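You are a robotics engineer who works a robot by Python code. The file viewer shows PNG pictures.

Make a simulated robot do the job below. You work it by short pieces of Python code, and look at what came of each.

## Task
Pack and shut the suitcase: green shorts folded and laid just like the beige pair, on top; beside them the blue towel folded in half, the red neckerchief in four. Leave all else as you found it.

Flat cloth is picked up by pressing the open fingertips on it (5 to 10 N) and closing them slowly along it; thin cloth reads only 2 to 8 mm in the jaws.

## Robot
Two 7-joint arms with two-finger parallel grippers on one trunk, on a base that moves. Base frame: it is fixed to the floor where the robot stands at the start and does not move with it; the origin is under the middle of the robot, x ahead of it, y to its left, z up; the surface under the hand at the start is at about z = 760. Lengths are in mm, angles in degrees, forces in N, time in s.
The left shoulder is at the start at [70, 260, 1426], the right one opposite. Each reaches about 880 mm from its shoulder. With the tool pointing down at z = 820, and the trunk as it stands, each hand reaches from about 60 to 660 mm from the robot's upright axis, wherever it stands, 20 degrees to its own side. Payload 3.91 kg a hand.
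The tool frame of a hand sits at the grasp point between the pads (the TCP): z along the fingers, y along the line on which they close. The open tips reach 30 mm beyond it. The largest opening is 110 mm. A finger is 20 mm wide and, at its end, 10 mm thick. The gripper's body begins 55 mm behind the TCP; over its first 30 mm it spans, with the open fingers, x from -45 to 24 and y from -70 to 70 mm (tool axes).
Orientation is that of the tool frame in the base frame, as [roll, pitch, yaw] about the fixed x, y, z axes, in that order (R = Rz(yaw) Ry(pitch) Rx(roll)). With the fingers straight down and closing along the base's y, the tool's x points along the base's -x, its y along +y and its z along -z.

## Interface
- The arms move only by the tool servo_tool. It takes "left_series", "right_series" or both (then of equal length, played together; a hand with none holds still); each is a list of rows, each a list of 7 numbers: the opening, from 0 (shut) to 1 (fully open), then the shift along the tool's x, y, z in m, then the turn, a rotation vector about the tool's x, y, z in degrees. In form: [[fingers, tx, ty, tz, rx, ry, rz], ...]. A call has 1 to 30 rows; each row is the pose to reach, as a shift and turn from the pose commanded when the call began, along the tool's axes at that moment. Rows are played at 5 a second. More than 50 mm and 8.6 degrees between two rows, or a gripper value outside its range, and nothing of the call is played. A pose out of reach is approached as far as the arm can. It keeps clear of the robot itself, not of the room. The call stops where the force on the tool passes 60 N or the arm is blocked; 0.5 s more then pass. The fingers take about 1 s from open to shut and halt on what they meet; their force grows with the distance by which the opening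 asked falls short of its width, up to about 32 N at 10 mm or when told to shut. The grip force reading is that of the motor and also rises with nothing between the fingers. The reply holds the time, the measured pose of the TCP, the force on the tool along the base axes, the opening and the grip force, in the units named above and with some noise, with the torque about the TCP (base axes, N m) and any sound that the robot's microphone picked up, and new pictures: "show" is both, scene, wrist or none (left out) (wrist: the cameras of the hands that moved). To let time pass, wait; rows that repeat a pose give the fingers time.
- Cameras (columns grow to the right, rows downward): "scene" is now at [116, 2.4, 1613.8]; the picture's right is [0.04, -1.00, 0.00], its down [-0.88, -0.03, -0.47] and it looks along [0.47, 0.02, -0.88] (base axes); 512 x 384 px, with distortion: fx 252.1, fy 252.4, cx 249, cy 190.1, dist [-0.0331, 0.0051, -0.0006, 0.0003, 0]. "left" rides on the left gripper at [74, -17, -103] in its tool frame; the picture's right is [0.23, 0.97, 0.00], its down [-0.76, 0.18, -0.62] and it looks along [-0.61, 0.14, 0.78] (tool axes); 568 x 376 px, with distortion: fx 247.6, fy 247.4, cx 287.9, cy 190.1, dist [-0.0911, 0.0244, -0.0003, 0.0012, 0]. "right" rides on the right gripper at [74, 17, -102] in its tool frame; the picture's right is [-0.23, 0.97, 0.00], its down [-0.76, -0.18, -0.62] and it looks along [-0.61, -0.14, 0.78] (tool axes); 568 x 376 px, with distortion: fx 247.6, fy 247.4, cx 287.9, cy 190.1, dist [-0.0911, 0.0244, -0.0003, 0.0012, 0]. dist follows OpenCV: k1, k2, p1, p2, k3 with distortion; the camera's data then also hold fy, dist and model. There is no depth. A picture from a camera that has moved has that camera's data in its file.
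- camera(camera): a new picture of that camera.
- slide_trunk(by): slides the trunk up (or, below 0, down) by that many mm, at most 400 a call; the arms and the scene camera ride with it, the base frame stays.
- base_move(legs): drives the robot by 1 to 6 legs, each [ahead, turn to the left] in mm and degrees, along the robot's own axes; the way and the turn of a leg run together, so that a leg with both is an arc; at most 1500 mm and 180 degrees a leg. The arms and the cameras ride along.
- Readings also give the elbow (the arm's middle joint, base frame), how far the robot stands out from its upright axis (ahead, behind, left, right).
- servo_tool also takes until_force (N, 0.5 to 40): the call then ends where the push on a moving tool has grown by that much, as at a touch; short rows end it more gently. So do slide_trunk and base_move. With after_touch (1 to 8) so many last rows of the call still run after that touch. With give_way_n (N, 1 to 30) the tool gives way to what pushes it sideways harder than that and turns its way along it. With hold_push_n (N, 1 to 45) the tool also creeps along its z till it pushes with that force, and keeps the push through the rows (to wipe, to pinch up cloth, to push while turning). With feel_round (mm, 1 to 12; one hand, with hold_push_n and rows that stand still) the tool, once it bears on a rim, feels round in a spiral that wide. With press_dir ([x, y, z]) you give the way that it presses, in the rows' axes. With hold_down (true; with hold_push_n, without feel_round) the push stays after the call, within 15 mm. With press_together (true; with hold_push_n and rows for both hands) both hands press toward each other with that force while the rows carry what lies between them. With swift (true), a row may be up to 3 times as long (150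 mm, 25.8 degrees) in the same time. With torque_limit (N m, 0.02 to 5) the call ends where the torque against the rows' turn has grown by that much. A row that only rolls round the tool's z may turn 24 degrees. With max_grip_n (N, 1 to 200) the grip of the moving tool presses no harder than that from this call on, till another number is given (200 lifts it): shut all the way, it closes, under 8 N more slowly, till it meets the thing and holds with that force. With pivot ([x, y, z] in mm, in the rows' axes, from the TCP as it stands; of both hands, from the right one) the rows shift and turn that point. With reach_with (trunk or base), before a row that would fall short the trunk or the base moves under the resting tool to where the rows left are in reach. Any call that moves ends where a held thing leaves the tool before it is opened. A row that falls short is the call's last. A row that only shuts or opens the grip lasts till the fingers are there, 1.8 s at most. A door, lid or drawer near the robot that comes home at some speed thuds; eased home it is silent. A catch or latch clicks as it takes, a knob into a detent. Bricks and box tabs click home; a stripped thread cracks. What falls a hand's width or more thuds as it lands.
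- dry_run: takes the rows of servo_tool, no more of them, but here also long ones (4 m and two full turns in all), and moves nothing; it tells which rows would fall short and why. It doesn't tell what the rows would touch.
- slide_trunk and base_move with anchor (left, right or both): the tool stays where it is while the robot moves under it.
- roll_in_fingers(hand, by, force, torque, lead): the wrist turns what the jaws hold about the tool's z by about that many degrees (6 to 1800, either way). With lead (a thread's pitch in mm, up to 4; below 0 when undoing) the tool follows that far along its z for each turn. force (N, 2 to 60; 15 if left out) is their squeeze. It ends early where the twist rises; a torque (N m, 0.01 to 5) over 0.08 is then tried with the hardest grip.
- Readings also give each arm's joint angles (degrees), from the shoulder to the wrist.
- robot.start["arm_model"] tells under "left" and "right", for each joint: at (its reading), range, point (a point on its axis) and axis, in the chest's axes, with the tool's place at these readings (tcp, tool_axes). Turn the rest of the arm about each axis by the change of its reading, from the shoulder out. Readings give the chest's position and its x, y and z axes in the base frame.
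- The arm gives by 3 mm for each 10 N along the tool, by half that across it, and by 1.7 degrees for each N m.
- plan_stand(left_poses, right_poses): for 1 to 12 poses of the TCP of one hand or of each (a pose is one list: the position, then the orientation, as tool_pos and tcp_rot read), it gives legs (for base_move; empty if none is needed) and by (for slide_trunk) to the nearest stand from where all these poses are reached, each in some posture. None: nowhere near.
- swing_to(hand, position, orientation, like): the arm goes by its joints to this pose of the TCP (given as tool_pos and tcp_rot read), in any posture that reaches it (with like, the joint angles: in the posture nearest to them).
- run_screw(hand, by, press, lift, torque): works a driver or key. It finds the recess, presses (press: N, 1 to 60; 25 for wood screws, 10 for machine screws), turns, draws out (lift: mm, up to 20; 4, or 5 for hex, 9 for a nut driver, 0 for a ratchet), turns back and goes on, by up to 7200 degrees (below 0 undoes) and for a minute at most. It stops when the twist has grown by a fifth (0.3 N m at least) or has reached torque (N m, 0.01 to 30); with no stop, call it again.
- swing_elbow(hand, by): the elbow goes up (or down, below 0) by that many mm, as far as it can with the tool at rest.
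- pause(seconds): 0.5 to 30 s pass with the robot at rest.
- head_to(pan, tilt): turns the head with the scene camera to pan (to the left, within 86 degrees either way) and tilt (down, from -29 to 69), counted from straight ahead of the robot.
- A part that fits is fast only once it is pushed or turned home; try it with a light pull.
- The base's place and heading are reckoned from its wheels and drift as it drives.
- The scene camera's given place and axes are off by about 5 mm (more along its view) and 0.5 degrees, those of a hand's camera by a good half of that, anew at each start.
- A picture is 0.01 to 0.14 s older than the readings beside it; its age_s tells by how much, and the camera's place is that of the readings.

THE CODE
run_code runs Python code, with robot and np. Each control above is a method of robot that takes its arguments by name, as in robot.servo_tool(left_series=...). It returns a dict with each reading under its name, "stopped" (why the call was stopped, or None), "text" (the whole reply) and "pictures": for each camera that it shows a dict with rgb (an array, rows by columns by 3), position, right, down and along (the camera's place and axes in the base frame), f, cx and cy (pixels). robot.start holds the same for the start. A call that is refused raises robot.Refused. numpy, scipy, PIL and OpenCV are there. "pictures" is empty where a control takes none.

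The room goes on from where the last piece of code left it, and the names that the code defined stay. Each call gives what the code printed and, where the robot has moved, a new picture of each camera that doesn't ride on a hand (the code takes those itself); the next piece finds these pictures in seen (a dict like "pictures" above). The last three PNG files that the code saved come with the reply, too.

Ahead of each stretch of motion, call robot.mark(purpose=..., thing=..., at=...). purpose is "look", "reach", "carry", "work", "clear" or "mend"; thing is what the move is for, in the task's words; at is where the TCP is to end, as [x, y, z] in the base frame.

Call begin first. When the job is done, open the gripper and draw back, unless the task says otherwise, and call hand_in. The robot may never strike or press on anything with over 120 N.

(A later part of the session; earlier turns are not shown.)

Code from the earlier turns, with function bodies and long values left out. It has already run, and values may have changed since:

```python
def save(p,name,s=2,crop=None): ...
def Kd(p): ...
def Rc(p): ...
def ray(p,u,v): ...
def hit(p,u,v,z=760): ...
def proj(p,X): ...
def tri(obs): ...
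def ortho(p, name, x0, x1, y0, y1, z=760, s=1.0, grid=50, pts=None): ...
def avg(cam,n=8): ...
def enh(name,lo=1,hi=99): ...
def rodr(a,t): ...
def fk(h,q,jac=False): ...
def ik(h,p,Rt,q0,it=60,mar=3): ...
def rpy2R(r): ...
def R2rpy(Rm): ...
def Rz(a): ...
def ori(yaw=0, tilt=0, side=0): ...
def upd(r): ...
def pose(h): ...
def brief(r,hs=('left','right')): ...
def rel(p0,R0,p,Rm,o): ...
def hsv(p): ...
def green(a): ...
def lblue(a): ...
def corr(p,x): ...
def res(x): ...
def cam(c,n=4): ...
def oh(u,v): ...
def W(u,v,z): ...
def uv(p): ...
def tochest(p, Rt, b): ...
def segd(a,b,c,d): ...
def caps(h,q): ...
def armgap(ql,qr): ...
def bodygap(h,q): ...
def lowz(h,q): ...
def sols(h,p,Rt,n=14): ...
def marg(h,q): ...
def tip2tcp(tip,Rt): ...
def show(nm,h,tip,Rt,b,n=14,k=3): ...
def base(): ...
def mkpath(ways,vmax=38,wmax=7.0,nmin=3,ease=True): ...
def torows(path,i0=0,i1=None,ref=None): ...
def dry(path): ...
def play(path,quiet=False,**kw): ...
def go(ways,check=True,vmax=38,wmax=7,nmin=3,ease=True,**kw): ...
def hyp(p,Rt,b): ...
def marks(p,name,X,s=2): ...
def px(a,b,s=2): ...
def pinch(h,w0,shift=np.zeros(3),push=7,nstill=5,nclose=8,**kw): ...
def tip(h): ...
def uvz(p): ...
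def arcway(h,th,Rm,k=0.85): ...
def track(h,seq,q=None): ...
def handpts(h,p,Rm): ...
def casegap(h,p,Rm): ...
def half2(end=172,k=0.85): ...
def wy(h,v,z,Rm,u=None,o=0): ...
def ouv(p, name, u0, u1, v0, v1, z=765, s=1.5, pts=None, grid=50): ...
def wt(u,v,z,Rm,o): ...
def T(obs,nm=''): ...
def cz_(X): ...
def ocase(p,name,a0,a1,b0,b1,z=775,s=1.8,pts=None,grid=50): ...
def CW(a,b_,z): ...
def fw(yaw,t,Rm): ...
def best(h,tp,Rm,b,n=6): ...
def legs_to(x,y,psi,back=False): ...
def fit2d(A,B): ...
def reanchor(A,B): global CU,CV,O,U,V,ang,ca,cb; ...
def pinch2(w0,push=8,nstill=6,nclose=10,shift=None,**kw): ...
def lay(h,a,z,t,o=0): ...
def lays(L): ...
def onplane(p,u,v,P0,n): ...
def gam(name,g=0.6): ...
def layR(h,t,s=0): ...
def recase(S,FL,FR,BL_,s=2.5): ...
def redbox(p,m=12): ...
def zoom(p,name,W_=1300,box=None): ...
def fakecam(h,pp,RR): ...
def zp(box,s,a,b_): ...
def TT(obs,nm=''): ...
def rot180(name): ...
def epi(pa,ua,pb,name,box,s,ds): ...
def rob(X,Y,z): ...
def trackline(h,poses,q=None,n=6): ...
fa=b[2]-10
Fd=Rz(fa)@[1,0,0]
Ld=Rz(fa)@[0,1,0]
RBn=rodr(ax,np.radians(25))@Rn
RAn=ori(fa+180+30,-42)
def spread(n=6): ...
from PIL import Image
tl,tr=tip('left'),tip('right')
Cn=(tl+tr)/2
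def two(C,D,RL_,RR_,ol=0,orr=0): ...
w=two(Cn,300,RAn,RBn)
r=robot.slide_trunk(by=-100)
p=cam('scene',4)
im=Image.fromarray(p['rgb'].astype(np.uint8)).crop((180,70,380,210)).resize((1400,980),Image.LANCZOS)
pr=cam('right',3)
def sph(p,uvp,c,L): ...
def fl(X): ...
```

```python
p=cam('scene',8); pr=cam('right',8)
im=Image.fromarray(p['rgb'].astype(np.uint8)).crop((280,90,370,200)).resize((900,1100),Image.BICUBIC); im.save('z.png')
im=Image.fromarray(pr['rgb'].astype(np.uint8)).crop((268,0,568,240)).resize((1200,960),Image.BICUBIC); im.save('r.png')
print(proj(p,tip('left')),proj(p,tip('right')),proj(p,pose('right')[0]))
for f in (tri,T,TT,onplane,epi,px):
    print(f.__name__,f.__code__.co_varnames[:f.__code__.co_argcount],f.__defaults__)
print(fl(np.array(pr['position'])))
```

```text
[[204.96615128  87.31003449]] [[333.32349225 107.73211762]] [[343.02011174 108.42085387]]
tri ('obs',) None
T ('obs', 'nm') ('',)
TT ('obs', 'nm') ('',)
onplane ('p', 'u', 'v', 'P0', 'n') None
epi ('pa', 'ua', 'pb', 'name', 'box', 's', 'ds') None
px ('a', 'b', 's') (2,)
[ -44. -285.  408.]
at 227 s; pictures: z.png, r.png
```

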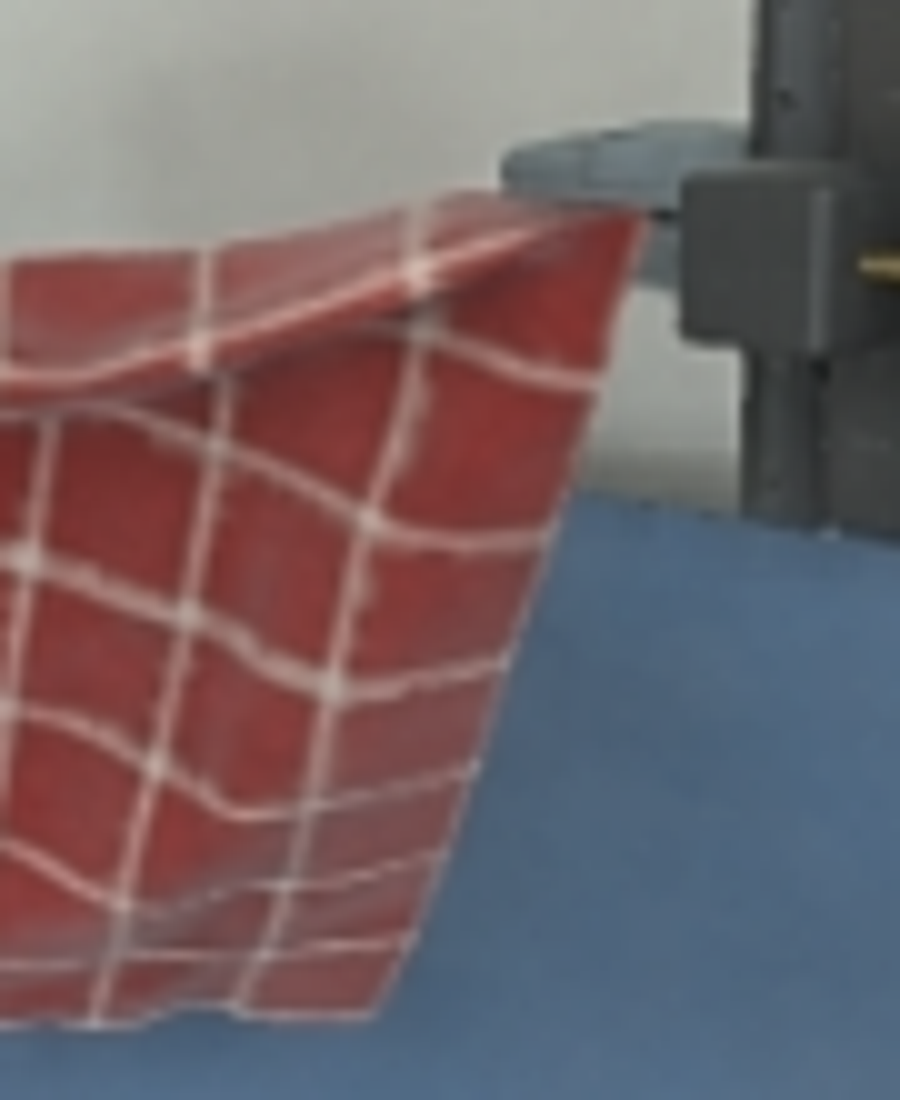

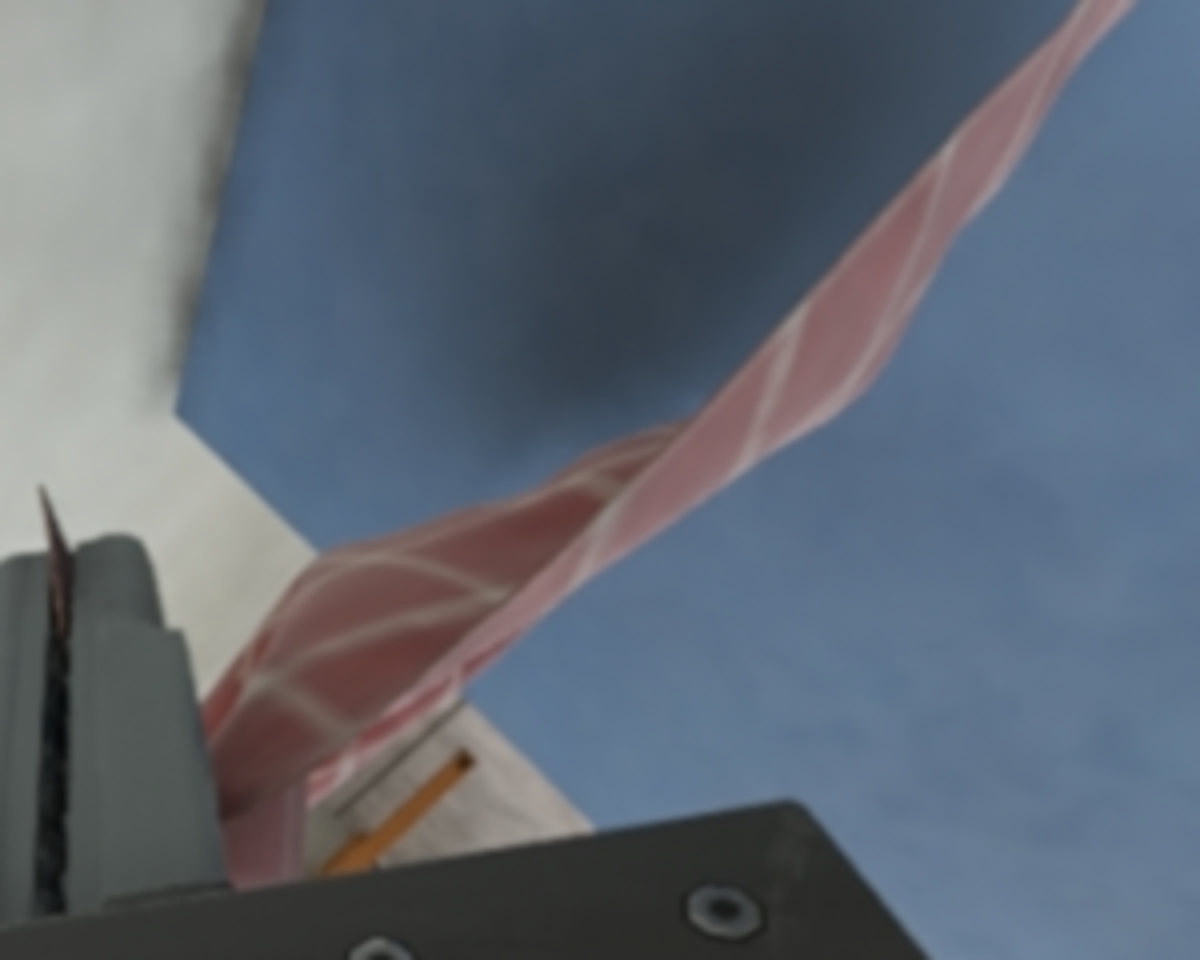

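```python
def tri2(pa,ua,pb,ub):
    oa=np.array(pa['position'],float); ob=np.array(pb['position'],float)
    da=np.array(ray(pa,*ua)); db=np.array(ray(pb,*ub))
    t=np.linalg.lstsq(np.c_[da,-db],ob-oa,rcond=None)[0]
    A=oa+t[0]*da;B=ob+t[1]*db
    return (A+B)/2,np.linalg.norm(A-B)
S_=[(602,383),(553,535),(510,660),(478,767),(447,848),(415,938),(375,1018)]
R_=[(610,510),(805,300),(955,135),(1075,20)]
for i,s in enumerate(S_):
    out=[]
    for j,q in enumerate(R_):
        X,e=tri2(p,(280+s[0]/10-.5,90+s[1]/10-.5),pr,(268+q[0]/4-.5,q[1]/4-.5))
        out.append((fl(X).tolist(),round(e,1)))
    print(i,out)
```

```text
0 [([-33.0, -182.0, 317.0], np.float64(26.3)), ([-25.0, -194.0, 301.0], np.float64(47.5)), ([-21.0, -203.0, 293.0], np.float64(61.3)), ([-20.0, -208.0, 291.0], np.float64(69.9))]
1 [([-42.0, -174.0, 293.0], np.float64(2.7)), ([-31.0, -186.0, 268.0], np.float64(21.5)), ([-25.0, -196.0, 254.0], np.float64(38.0)), ([-22.0, -202.0, 248.0], np.float64(48.8))]
2 [([-50.0, -166.0, 273.0], np.float64(27.6)), ([-37.0, -179.0, 240.0], np.float64(1.2)), ([-29.0, -189.0, 220.0], np.float64(17.4)), ([-25.0, -196.0, 210.0], np.float64(30.1))]
3 [([-59.0, -160.0, 257.0], np.float64(50.1)), ([-44.0, -173.0, 217.0], np.float64(22.5)), ([-34.0, -184.0, 190.0], np.float64(2.3)), ([-29.0, -191.0, 176.0], np.float64(11.7))]
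4 [([-66.0, -155.0, 245.0], np.float64(67.3)), ([-49.0, -167.0, 198.0], np.float64(38.6)), ([-37.0, -178.0, 166.0], np.float64(17.2)), ([-32.0, -186.0, 148.0], np.float64(2.0))]
5 [([-74.0, -149.0, 231.0], np.float64(87.0)), ([-56.0, -161.0, 177.0], np.float64(57.5)), ([-43.0, -172.0, 139.0], np.float64(35.1)), ([-36.0, -181.0, 117.0], np.float64(18.7))]
6 [([-81.0, -141.0, 218.0], np.float64(104.3)), ([-62.0, -153.0, 156.0], np.float64(73.9)), ([-47.0, -165.0, 111.0], np.float64(50.3)), ([-39.0, -174.0, 84.0], np.float64(32.8))]
at 227 s; pictures: none, as the robot has not moved
```

```python
def seq2(pts,D=306,RL_=None,RR_=None,dl=0):
    RL_=RAn if RL_ is None else RL_; RR_=RBn if RR_ is None else RR_
    w={'left':[],'right':[]}
    for f,h in pts:
        C=np.array([Cn[0],Cn[1],760.+h])+Fd*f
        w['left'].append((tip2tcp(C+Ld*D/2+[0,0,dl],RL_),RL_,0))
        w['right'].append((tip2tcp(C-Ld*D/2,RR_),RR_,0))
    return w
for f0 in (0,50):
    pts=[(f0,350),(f0-55,312),(f0-120,262),(f0-195,200),(f0-270,150),(f0-335,130),(f0-290,165),(f0-230,185),(f0-140,140),(f0-95,70),(f0-85,25)]
    w=seq2(pts)
    path=mkpath(w,30,6)
    print(f0,dry(path))
```

```text
0 left hand would fall short: row 11, 12, 13, 14, 15, 16, 17, 18, 19, 20, 21, 22 (row 11: joint 2, 3, 5 at its end (1 is at the shoulder); short by 15.0 mm and 0.0 degrees; another posture of the arm reaches the last pose; with reach_with the robot looks for a place from which the rows are in reach)
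right hand would fall short: row 18, 19, 20 (row 18: joint 4 at its end (1 is at the shoulder); short by 7.0 mm and 0.0 degrees; another posture of the arm reaches the last pose; with reach_with the robot looks for a place from which the rows are in reach)
50 left hand would fall short: row 14, 15, 16, 17, 18, 19, 20 (row 14: joint 3, 5 at its end (1 is at the shoulder); short by 27.0 mm and 0.0 degrees; another posture of the arm reaches the last pose; with reach_with the robot looks for a place from which the rows are in reach)
at 227 s; pictures: scene
```

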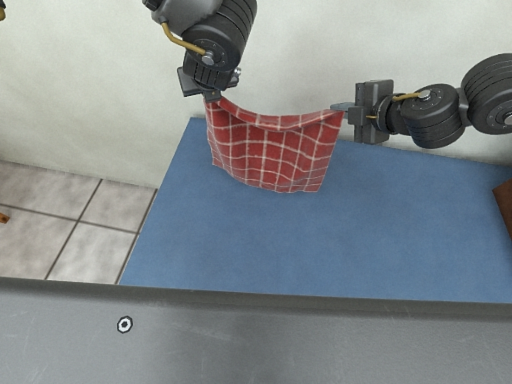

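```python
def RA(yo,t): return ori(fa+yo+180,-t)
print(np.round(RA(30,42)-RAn,2))
def seq3(pts,D=306):
    w={'left':[],'right':[]}
    for f,h,yo,t in pts:
        C=np.array([Cn[0],Cn[1],760.+h])+Fd*f
        R_=RA(yo,t)
        w['left'].append((tip2tcp(C+Ld*D/2,R_),R_,0))
        w['right'].append((tip2tcp(C-Ld*D/2,RBn),RBn,0))
    return w
f0=50
for yo,t in ((30,20),(10,42),(10,25),(-10,35),(30,5),(-20,25)):
    k=lambda s:(30+(yo-30)*s,42+(t-42)*s)
    pts=[(f0,350,*k(0)),(f0-55,312,*k(.2)),(f0-120,262,*k(.5)),(f0-195,200,*k(.8)),(f0-270,150,*k(1)),(f0-335,130,*k(1)),(f0-290,165,*k(1)),(f0-230,185,*k(1)),(f0-140,140,*k(1)),(f0-95,70,*k(1)),(f0-85,25,*k(1))]
    w=seq3(pts)
    path=mkpath(w,30,6)
    print(yo,t,dry(path)[:260])
```

```text
[[0. 0. 0.]
 [0. 0. 0.]
 [0. 0. 0.]]
30 20 every row is in reach
10 42 left hand would fall short: row 13, 14, 15, 16, 17, 18, 19, 20, 21 (row 13: joint 3, 5 at its end (1 is at the shoulder); short by 19.0 mm and 1.0 degrees; another posture of the arm reaches the last pose; with reach_with the robot looks for a place from which
10 25 every row is in reach
-10 35 left hand would fall short: row 21, 22, 23, 24, 25, 26, 27, 28, 29, 30 (row 21: joint 5, 7 at its end (1 is at the shoulder); short by 17.0 mm and 0.0 degrees; another posture of the arm reaches the last pose; with reach_with the robot looks for a place from w
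30 5 every row is in reach
-20 25 every row is in reach
at 227 s; pictures: scene
```

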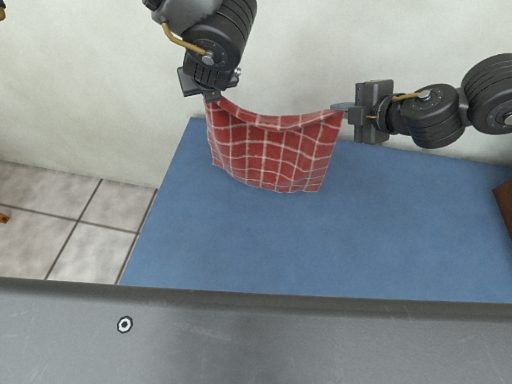

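```python
yo,t=30,20
k=lambda s:(30+(yo-30)*s,42+(t-42)*s)
pts=[(f0,356,*k(0)),(f0-55,314,*k(.2)),(f0-120,264,*k(.5)),(f0-195,202,*k(.8)),(f0-270,150,*k(1)),(f0-335,128,*k(1))]
w=seq3(pts)
robot.mark(purpose="work",thing="red neckerchief",at=[float(x) for x in w['right'][-1][0]])
r=go(w,vmax=20,wmax=6)
p=cam('scene',6); save(p,'s.png',2.5)
ouv(p,'o.png',-150,350,200,700,762,2)
pr=cam('right',3); save(pr,'r.png',2)
```

```text
t 232.9 stopped None base [146.9, 233.4, 13.2] chest z 1320.3
  left [423.8, 479.8, 916.1] [-179.7, -20.0, 33.4] F [0.4, 0.4, -0.2] open 2.0 31.5 q [89.2, -7.4, -141.6, 137.3, -74.4, -42.7, 77.4] elb [530.0, 523.0, 1291.0]
  right [432.3, 160.5, 905.3] [-126.0, 7.5, -49.4] F [0.9, 0.9, 1.0] open 1.9 16.8 q [-4.1, 42.2, -85.1, 138.2, 57.6, -38.3, -87.4] elb [307.0, -233.0, 1020.0]
  # left joints allow a turn about the tool's z of: [250.0, -90.0]
  # right joints allow a turn about the tool's z of: [260.0, -80.0]
  rows 28 err {'left': [-0.2, 0.1, -0.1], 'right': [-0.4, -1.7, -0.2]}
at 233 s; pictures: scene, s.png, o.png, r.png
```

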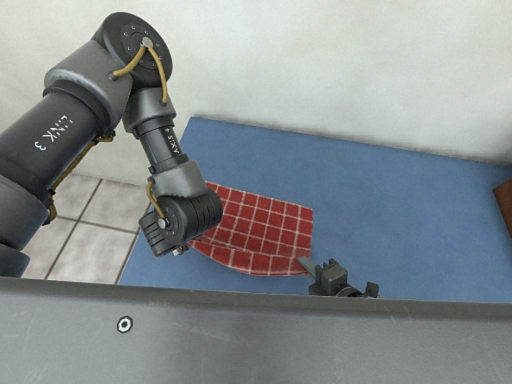

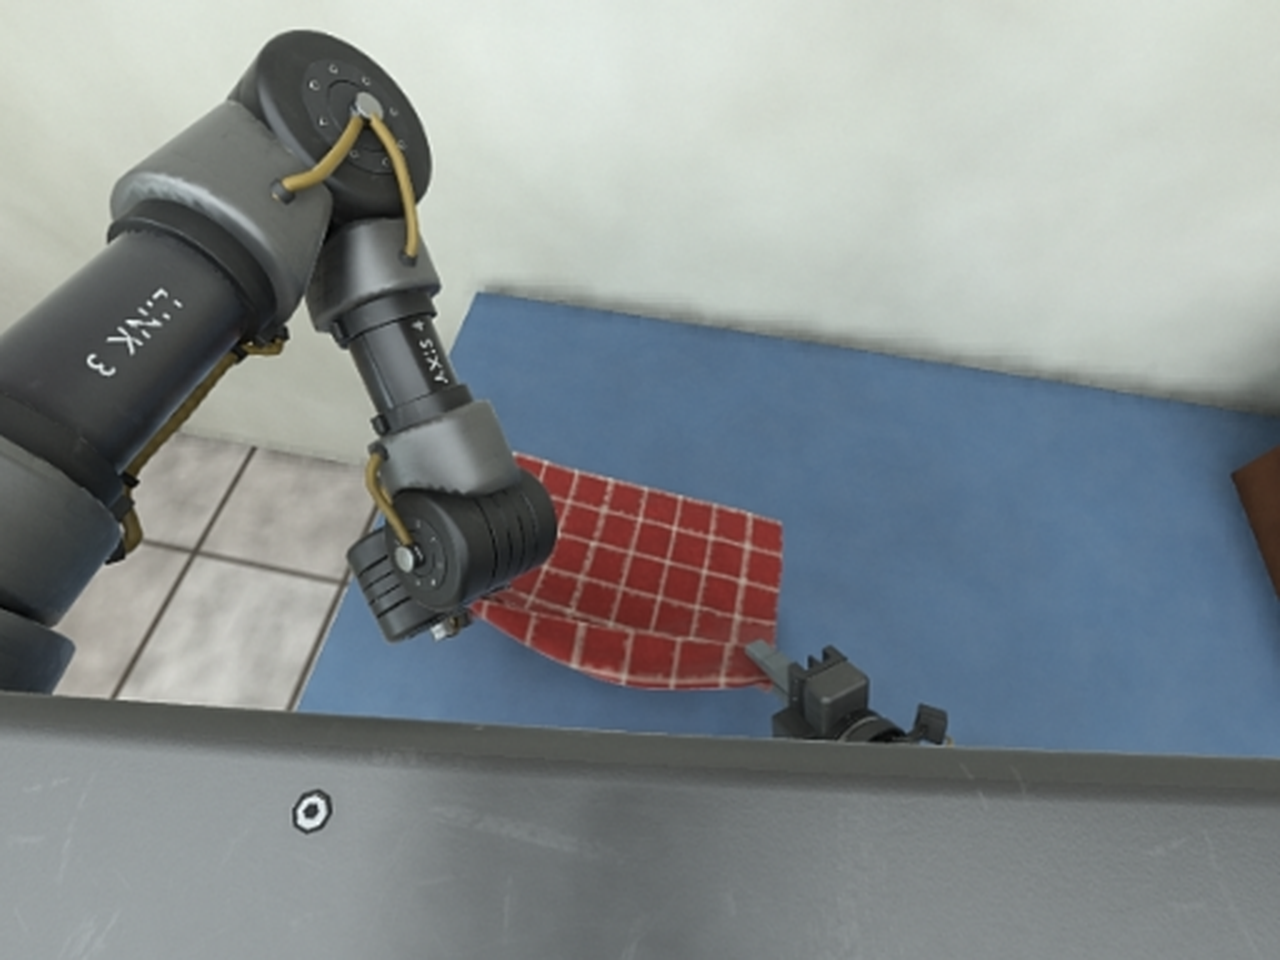

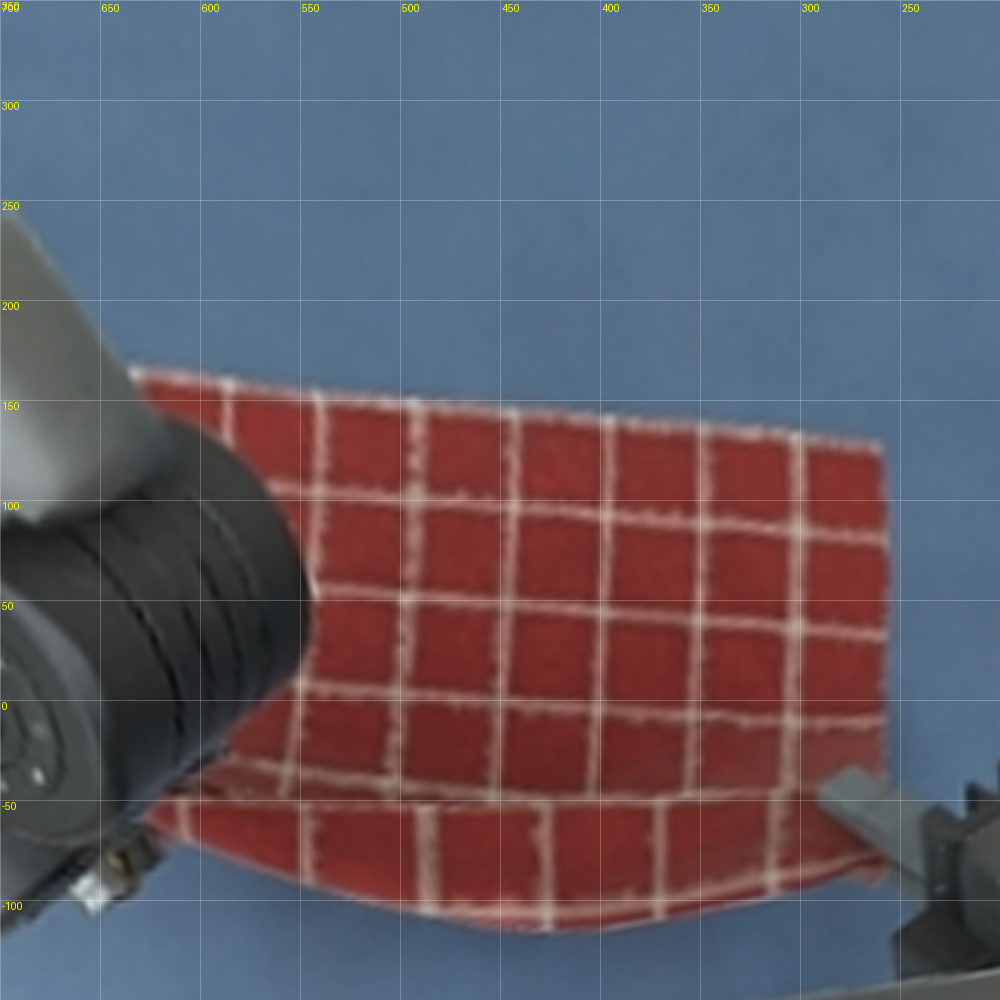

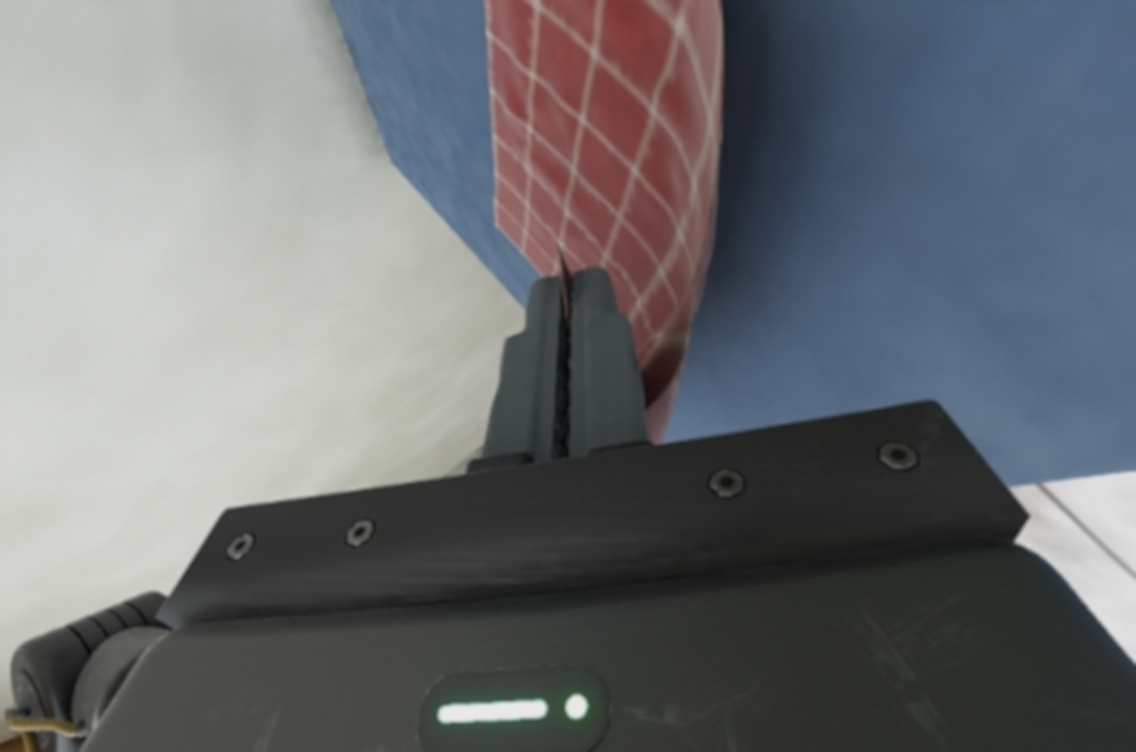

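```python
pl=cam('left',6); save(pl,'l.png',2.2)
im=Image.fromarray(p['rgb'].astype(np.uint8)).crop((150,190,330,290)).resize((1440,800),Image.BICUBIC); im.save('z.png')
print(uvz(tip('left')),uvz(tip('right')),proj(p,tip('left')))
```

```text
[-73.1 610.1 887.9] [-84.8 302.3 887.8] [[182.21657363 232.98669948]]
at 233 s; pictures: l.png, z.png
```

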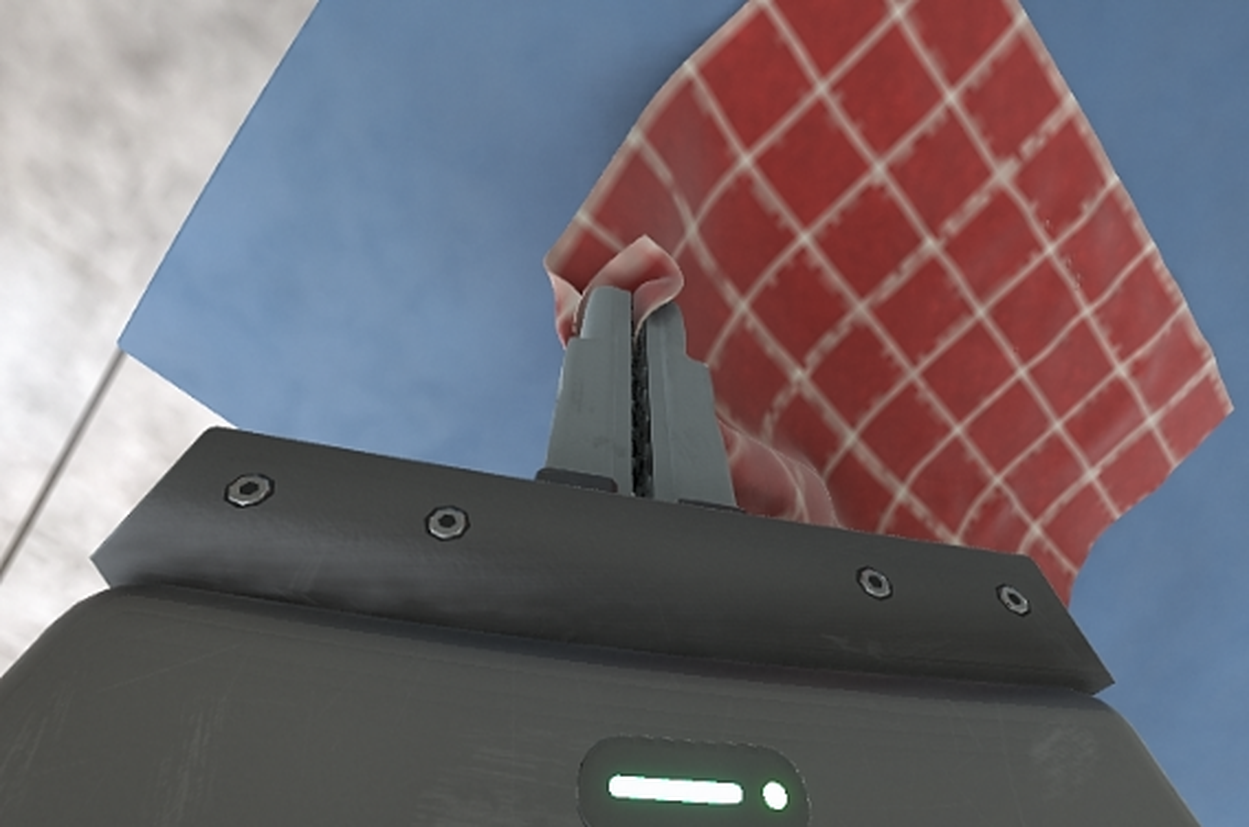

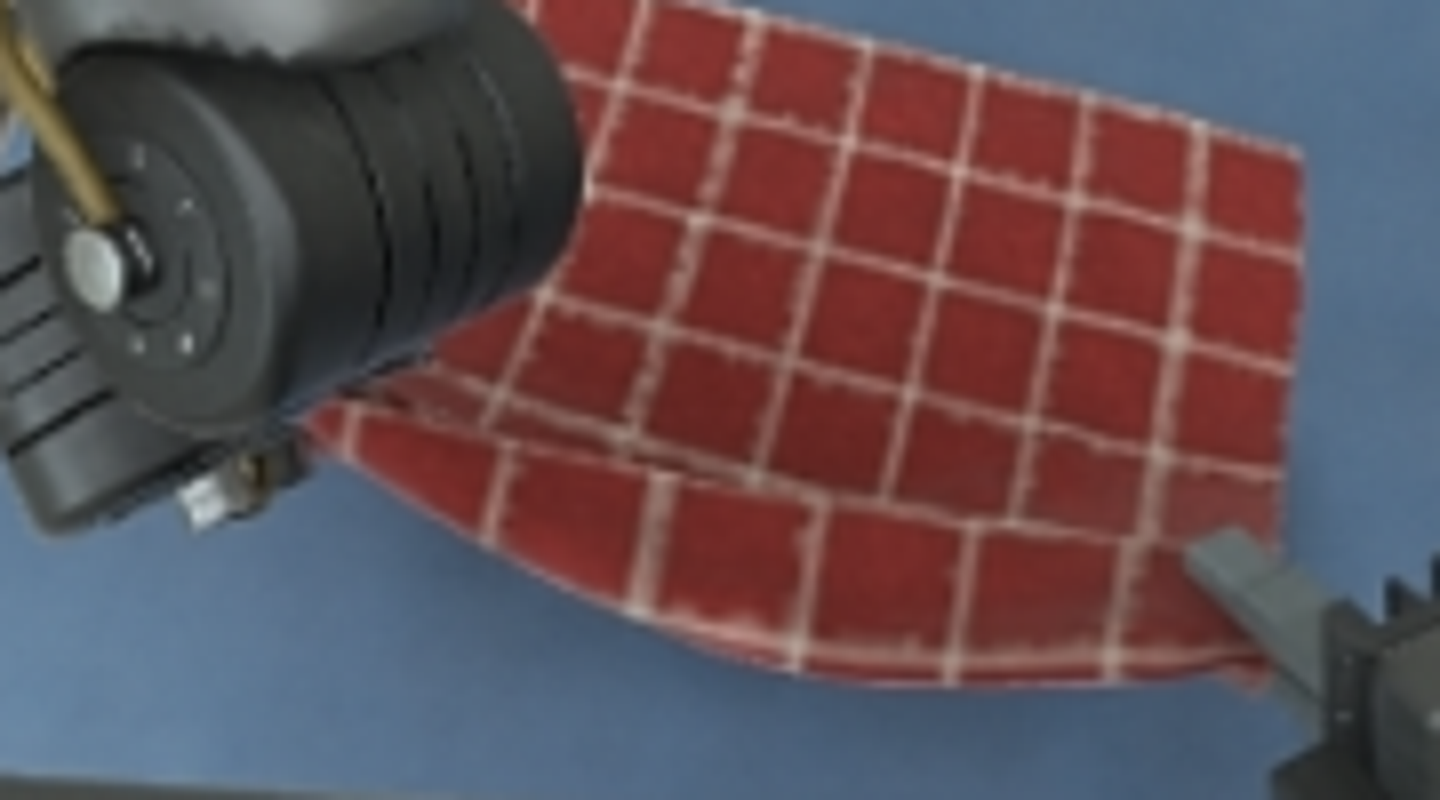

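```python
for z in (888,875,860):
    print(z,[np.round(uvz(hit(p,150+x/8-.5,190+y/8-.5,z))[:2]).tolist() for x,y in [(1135,540),(972,522),(820,497),(662,475),(508,443),(355,407)]])
print([np.round(uvz(hit(p,150+x/8-.5,190+y/8-.5,762))[:2]).tolist() for x,y in [(1303,150),(1200,122),(1088,92),(978,66),(868,42),(757,14)]])
ouv(pl,'o.png',-150,250,200,700,762,2)
```

```text
888 [[-82.0, 326.0], [-86.0, 377.0], [-87.0, 424.0], [-89.0, 474.0], [-88.0, 524.0], [-86.0, 575.0]]
875 [[-78.0, 325.0], [-82.0, 376.0], [-83.0, 425.0], [-86.0, 476.0], [-85.0, 526.0], [-83.0, 578.0]]
860 [[-74.0, 323.0], [-78.0, 375.0], [-79.0, 425.0], [-81.0, 477.0], [-80.0, 529.0], [-78.0, 582.0]]
[[129.0, 259.0], [133.0, 302.0], [138.0, 349.0], [142.0, 396.0], [144.0, 443.0], [149.0, 492.0]]
at 233 s; pictures: o.png
```

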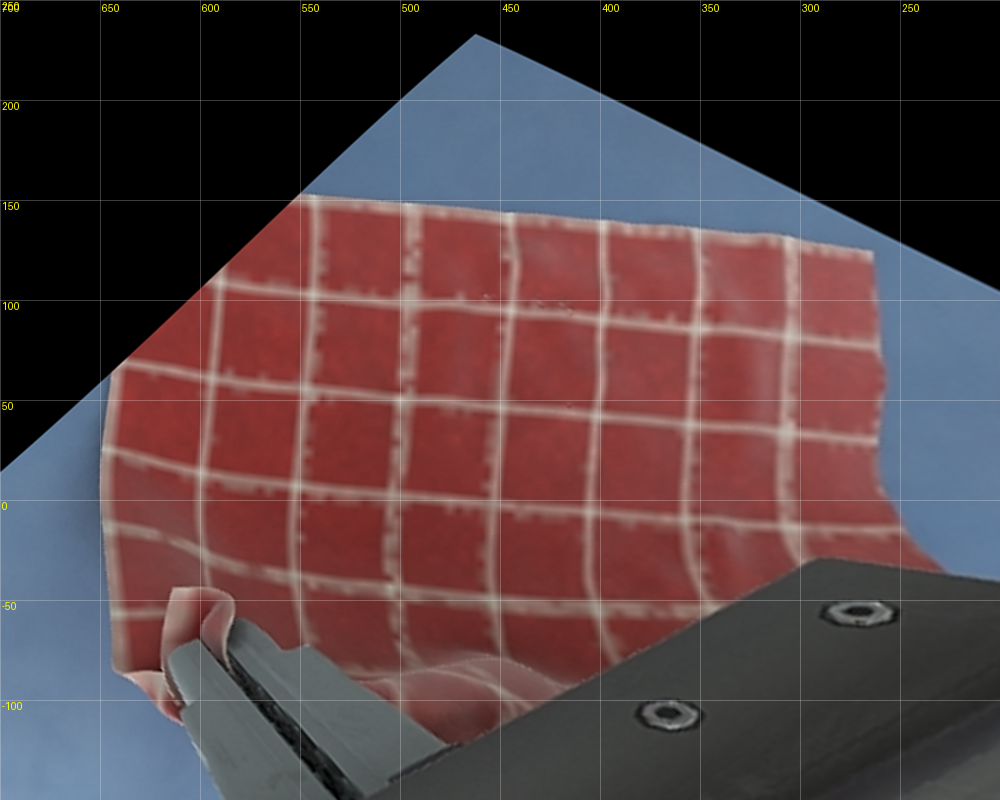

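```python
def seq4(L):
    w={'left':[],'right':[]}
    for ul,vl,hl,ur,vr,hr,t in L:
        R_=RA(30,t)
        w['left'].append((tip2tcp(W(ul,vl,760+hl),R_),R_,0))
        w['right'].append((tip2tcp(W(ur,vr,760+hr),RBn),RBn,0))
    return w
L=[(-25,600,148,-42,294,140,22),(30,592,142,10,287,128,27),(80,586,108,60,281,96,33),(112,582,62,92,277,55,38),(122,581,26,102,276,26,40)]
w=seq4(L)
robot.mark(purpose="work",thing="red neckerchief",at=[float(x) for x in w['right'][-1][0]])
r=go(w,vmax=17,wmax=6)
p=cam('scene',6); save(p,'s.png',2.5)
ouv(p,'o.png',-150,250,200,700,764,2)
pl=cam('left',6); save(pl,'l.png',2.2)
pr=cam('right',3)
```

```text
t 237.7 stopped None base [146.9, 233.4, 13.2] chest z 1319.8
  left [613.1, 463.5, 808.7] [179.9, -40.0, 32.9] F [1.0, 0.6, 0.8] open 2.0 32.0 q [71.2, -1.5, -130.2, 85.5, -68.0, -53.1, 28.8] elb [501.0, 551.0, 1179.0]
  right [620.2, 152.1, 802.0] [-126.3, 7.8, -49.5] F [0.4, 0.6, 1.2] open 1.9 16.8 q [26.4, 46.2, -88.1, 103.7, 21.0, -27.7, -32.3] elb [454.0, -219.0, 1066.0]
  # left joints allow a turn about the tool's z of: [210.0, -360.0]
  # right joints allow a turn about the tool's z of: [250.0, -150.0]
  rows 19 err {'left': [0.0, -0.7, -0.3], 'right': [-0.5, 0.4, -1.5]}
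at 238 s; pictures: scene, s.png, o.png, l.png
```

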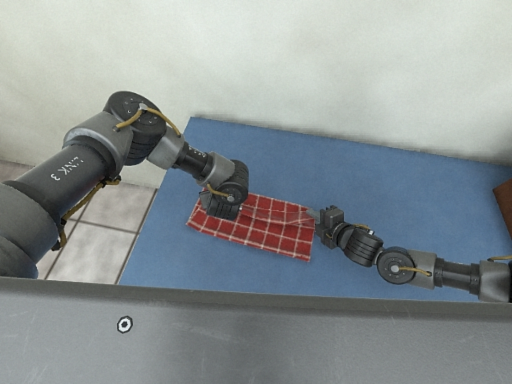

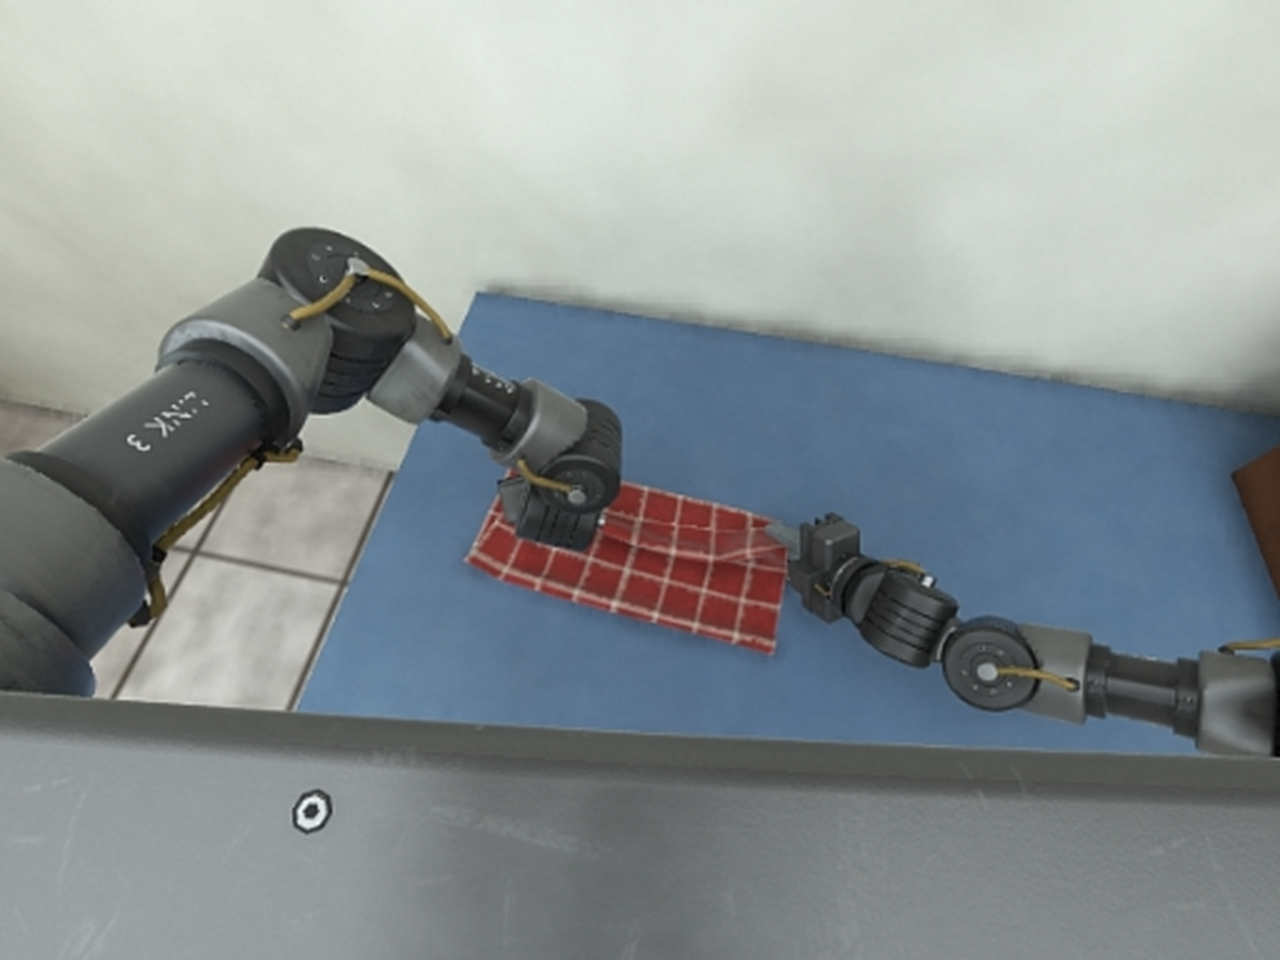

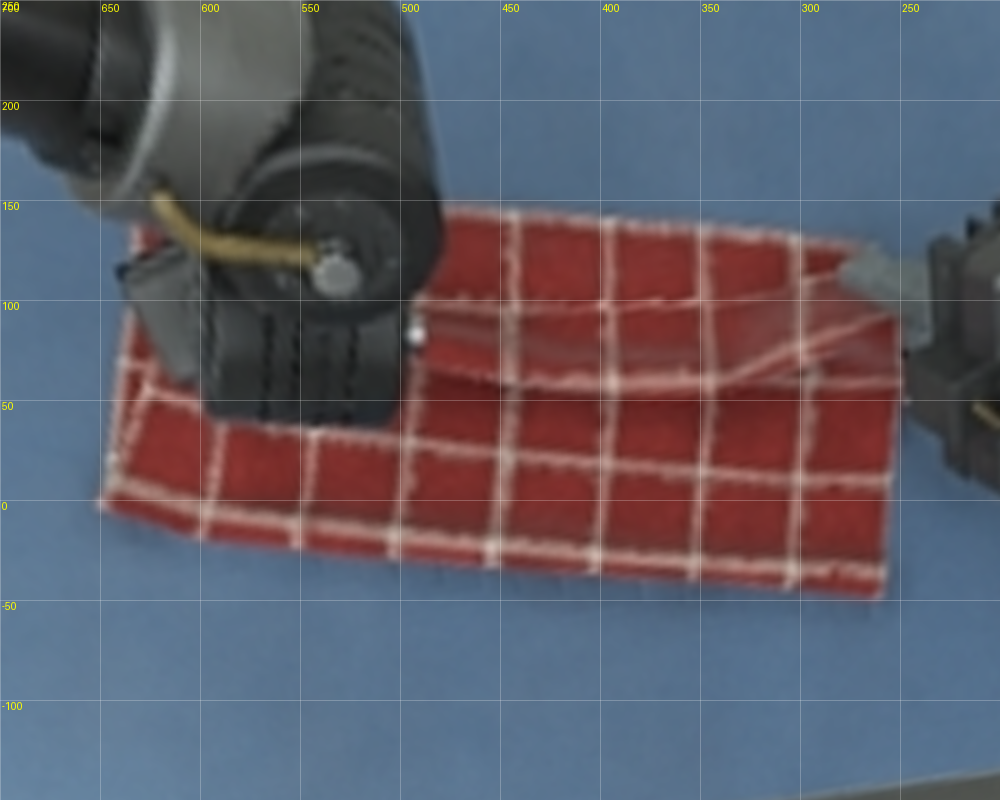

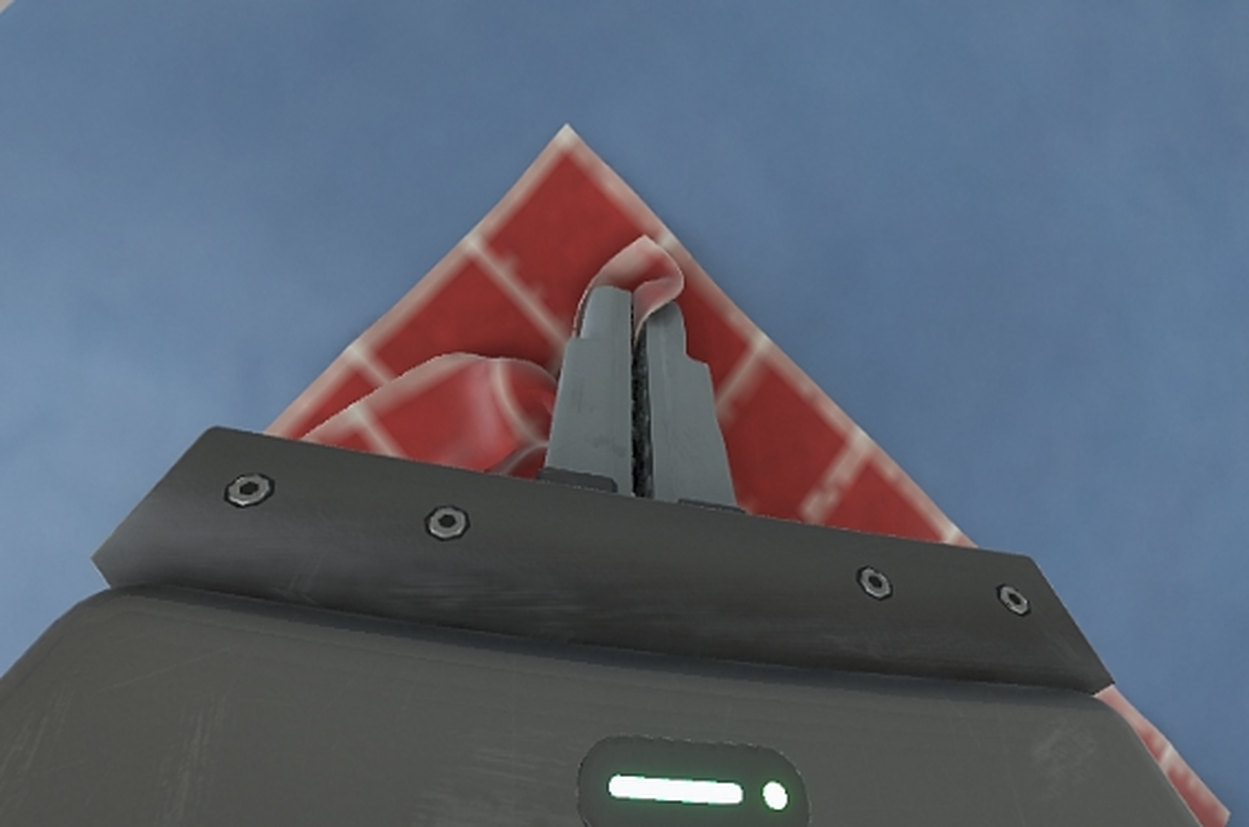

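```python
L=[(70,592,85,52,282,80,35),(5,600,128,-15,289,122,28),(-45,604,118,-62,293,112,22),(-72,605,84,-90,294,80,20)]
L2=[(-10,599,82,-32,288,78,24),(50,592,64,24,282,61,30),(92,587,40,62,277,41,36),(118,584,15,86,274,21,40)]
w=seq4(L)
robot.mark(purpose="mend",thing="red neckerchief",at=[float(x) for x in seq4(L2)['right'][-1][0]])
print(dry(mkpath(seq4(L+L2),20,6)))
r=go(w,vmax=20,wmax=6)
if r: r=go(seq4(L2),vmax=16,wmax=6)
p=cam('scene',6); save(p,'s.png',2.5)
ouv(p,'o.png',-150,250,200,700,764,2)
pl=cam('left',6); save(pl,'l.png',2.2)
pr=cam('right',3)
```

```text
every row is in reach
t 241.4 stopped None base [146.9, 233.4, 13.2] chest z 1320.3
  left [424.7, 474.2, 872.0] [-179.8, -20.1, 33.4] F [0.3, 0.5, 0.2] open 2.0 32.1 q [82.4, -5.5, -142.6, 129.4, -73.6, -45.8, 70.8] elb [523.0, 534.0, 1246.0]
  right [427.4, 151.7, 857.5] [-125.9, 7.6, -49.5] F [0.9, 0.8, 1.1] open 1.9 16.8 q [-1.9, 44.0, -88.8, 128.5, 54.0, -31.5, -76.0] elb [318.0, -239.0, 1027.0]
  # left joints allow a turn about the tool's z of: [240.0, -100.0]
  # right joints allow a turn about the tool's z of: [240.0, -90.0]
  rows 16 err {'left': [-0.5, -0.8, -0.2], 'right': [-0.5, -0.0, 0.0]}
t 245.2 stopped None base [146.9, 233.4, 13.2] chest z 1321.5
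  left [609.4, 466.4, 798.3] [179.5, -40.0, 33.5] F [1.0, 0.8, 0.6] open 2.0 32.0 q [68.8, 0.1, -128.5, 84.2, -66.5, -55.5, 25.6] elb [494.0, 560.0, 1167.0]
  right [605.8, 147.5, 798.5] [-125.9, 7.6, -49.5] F [-0.2, 0.6, 1.1] open 1.9 16.5 q [22.3, 46.3, -85.6, 104.2, 22.8, -26.8, -35.7] elb [437.0, -223.0, 1060.0]
  # left joints allow a turn about the tool's z of: [210.0, -360.0]
  # right joints allow a turn about the tool's z of: [250.0, -150.0]
  rows 16 err {'left': [0.6, -0.4, 0.3], 'right': [0.8, -0.7, 0.0]}
at 245 s; pictures: scene, s.png, o.png, l.png
```

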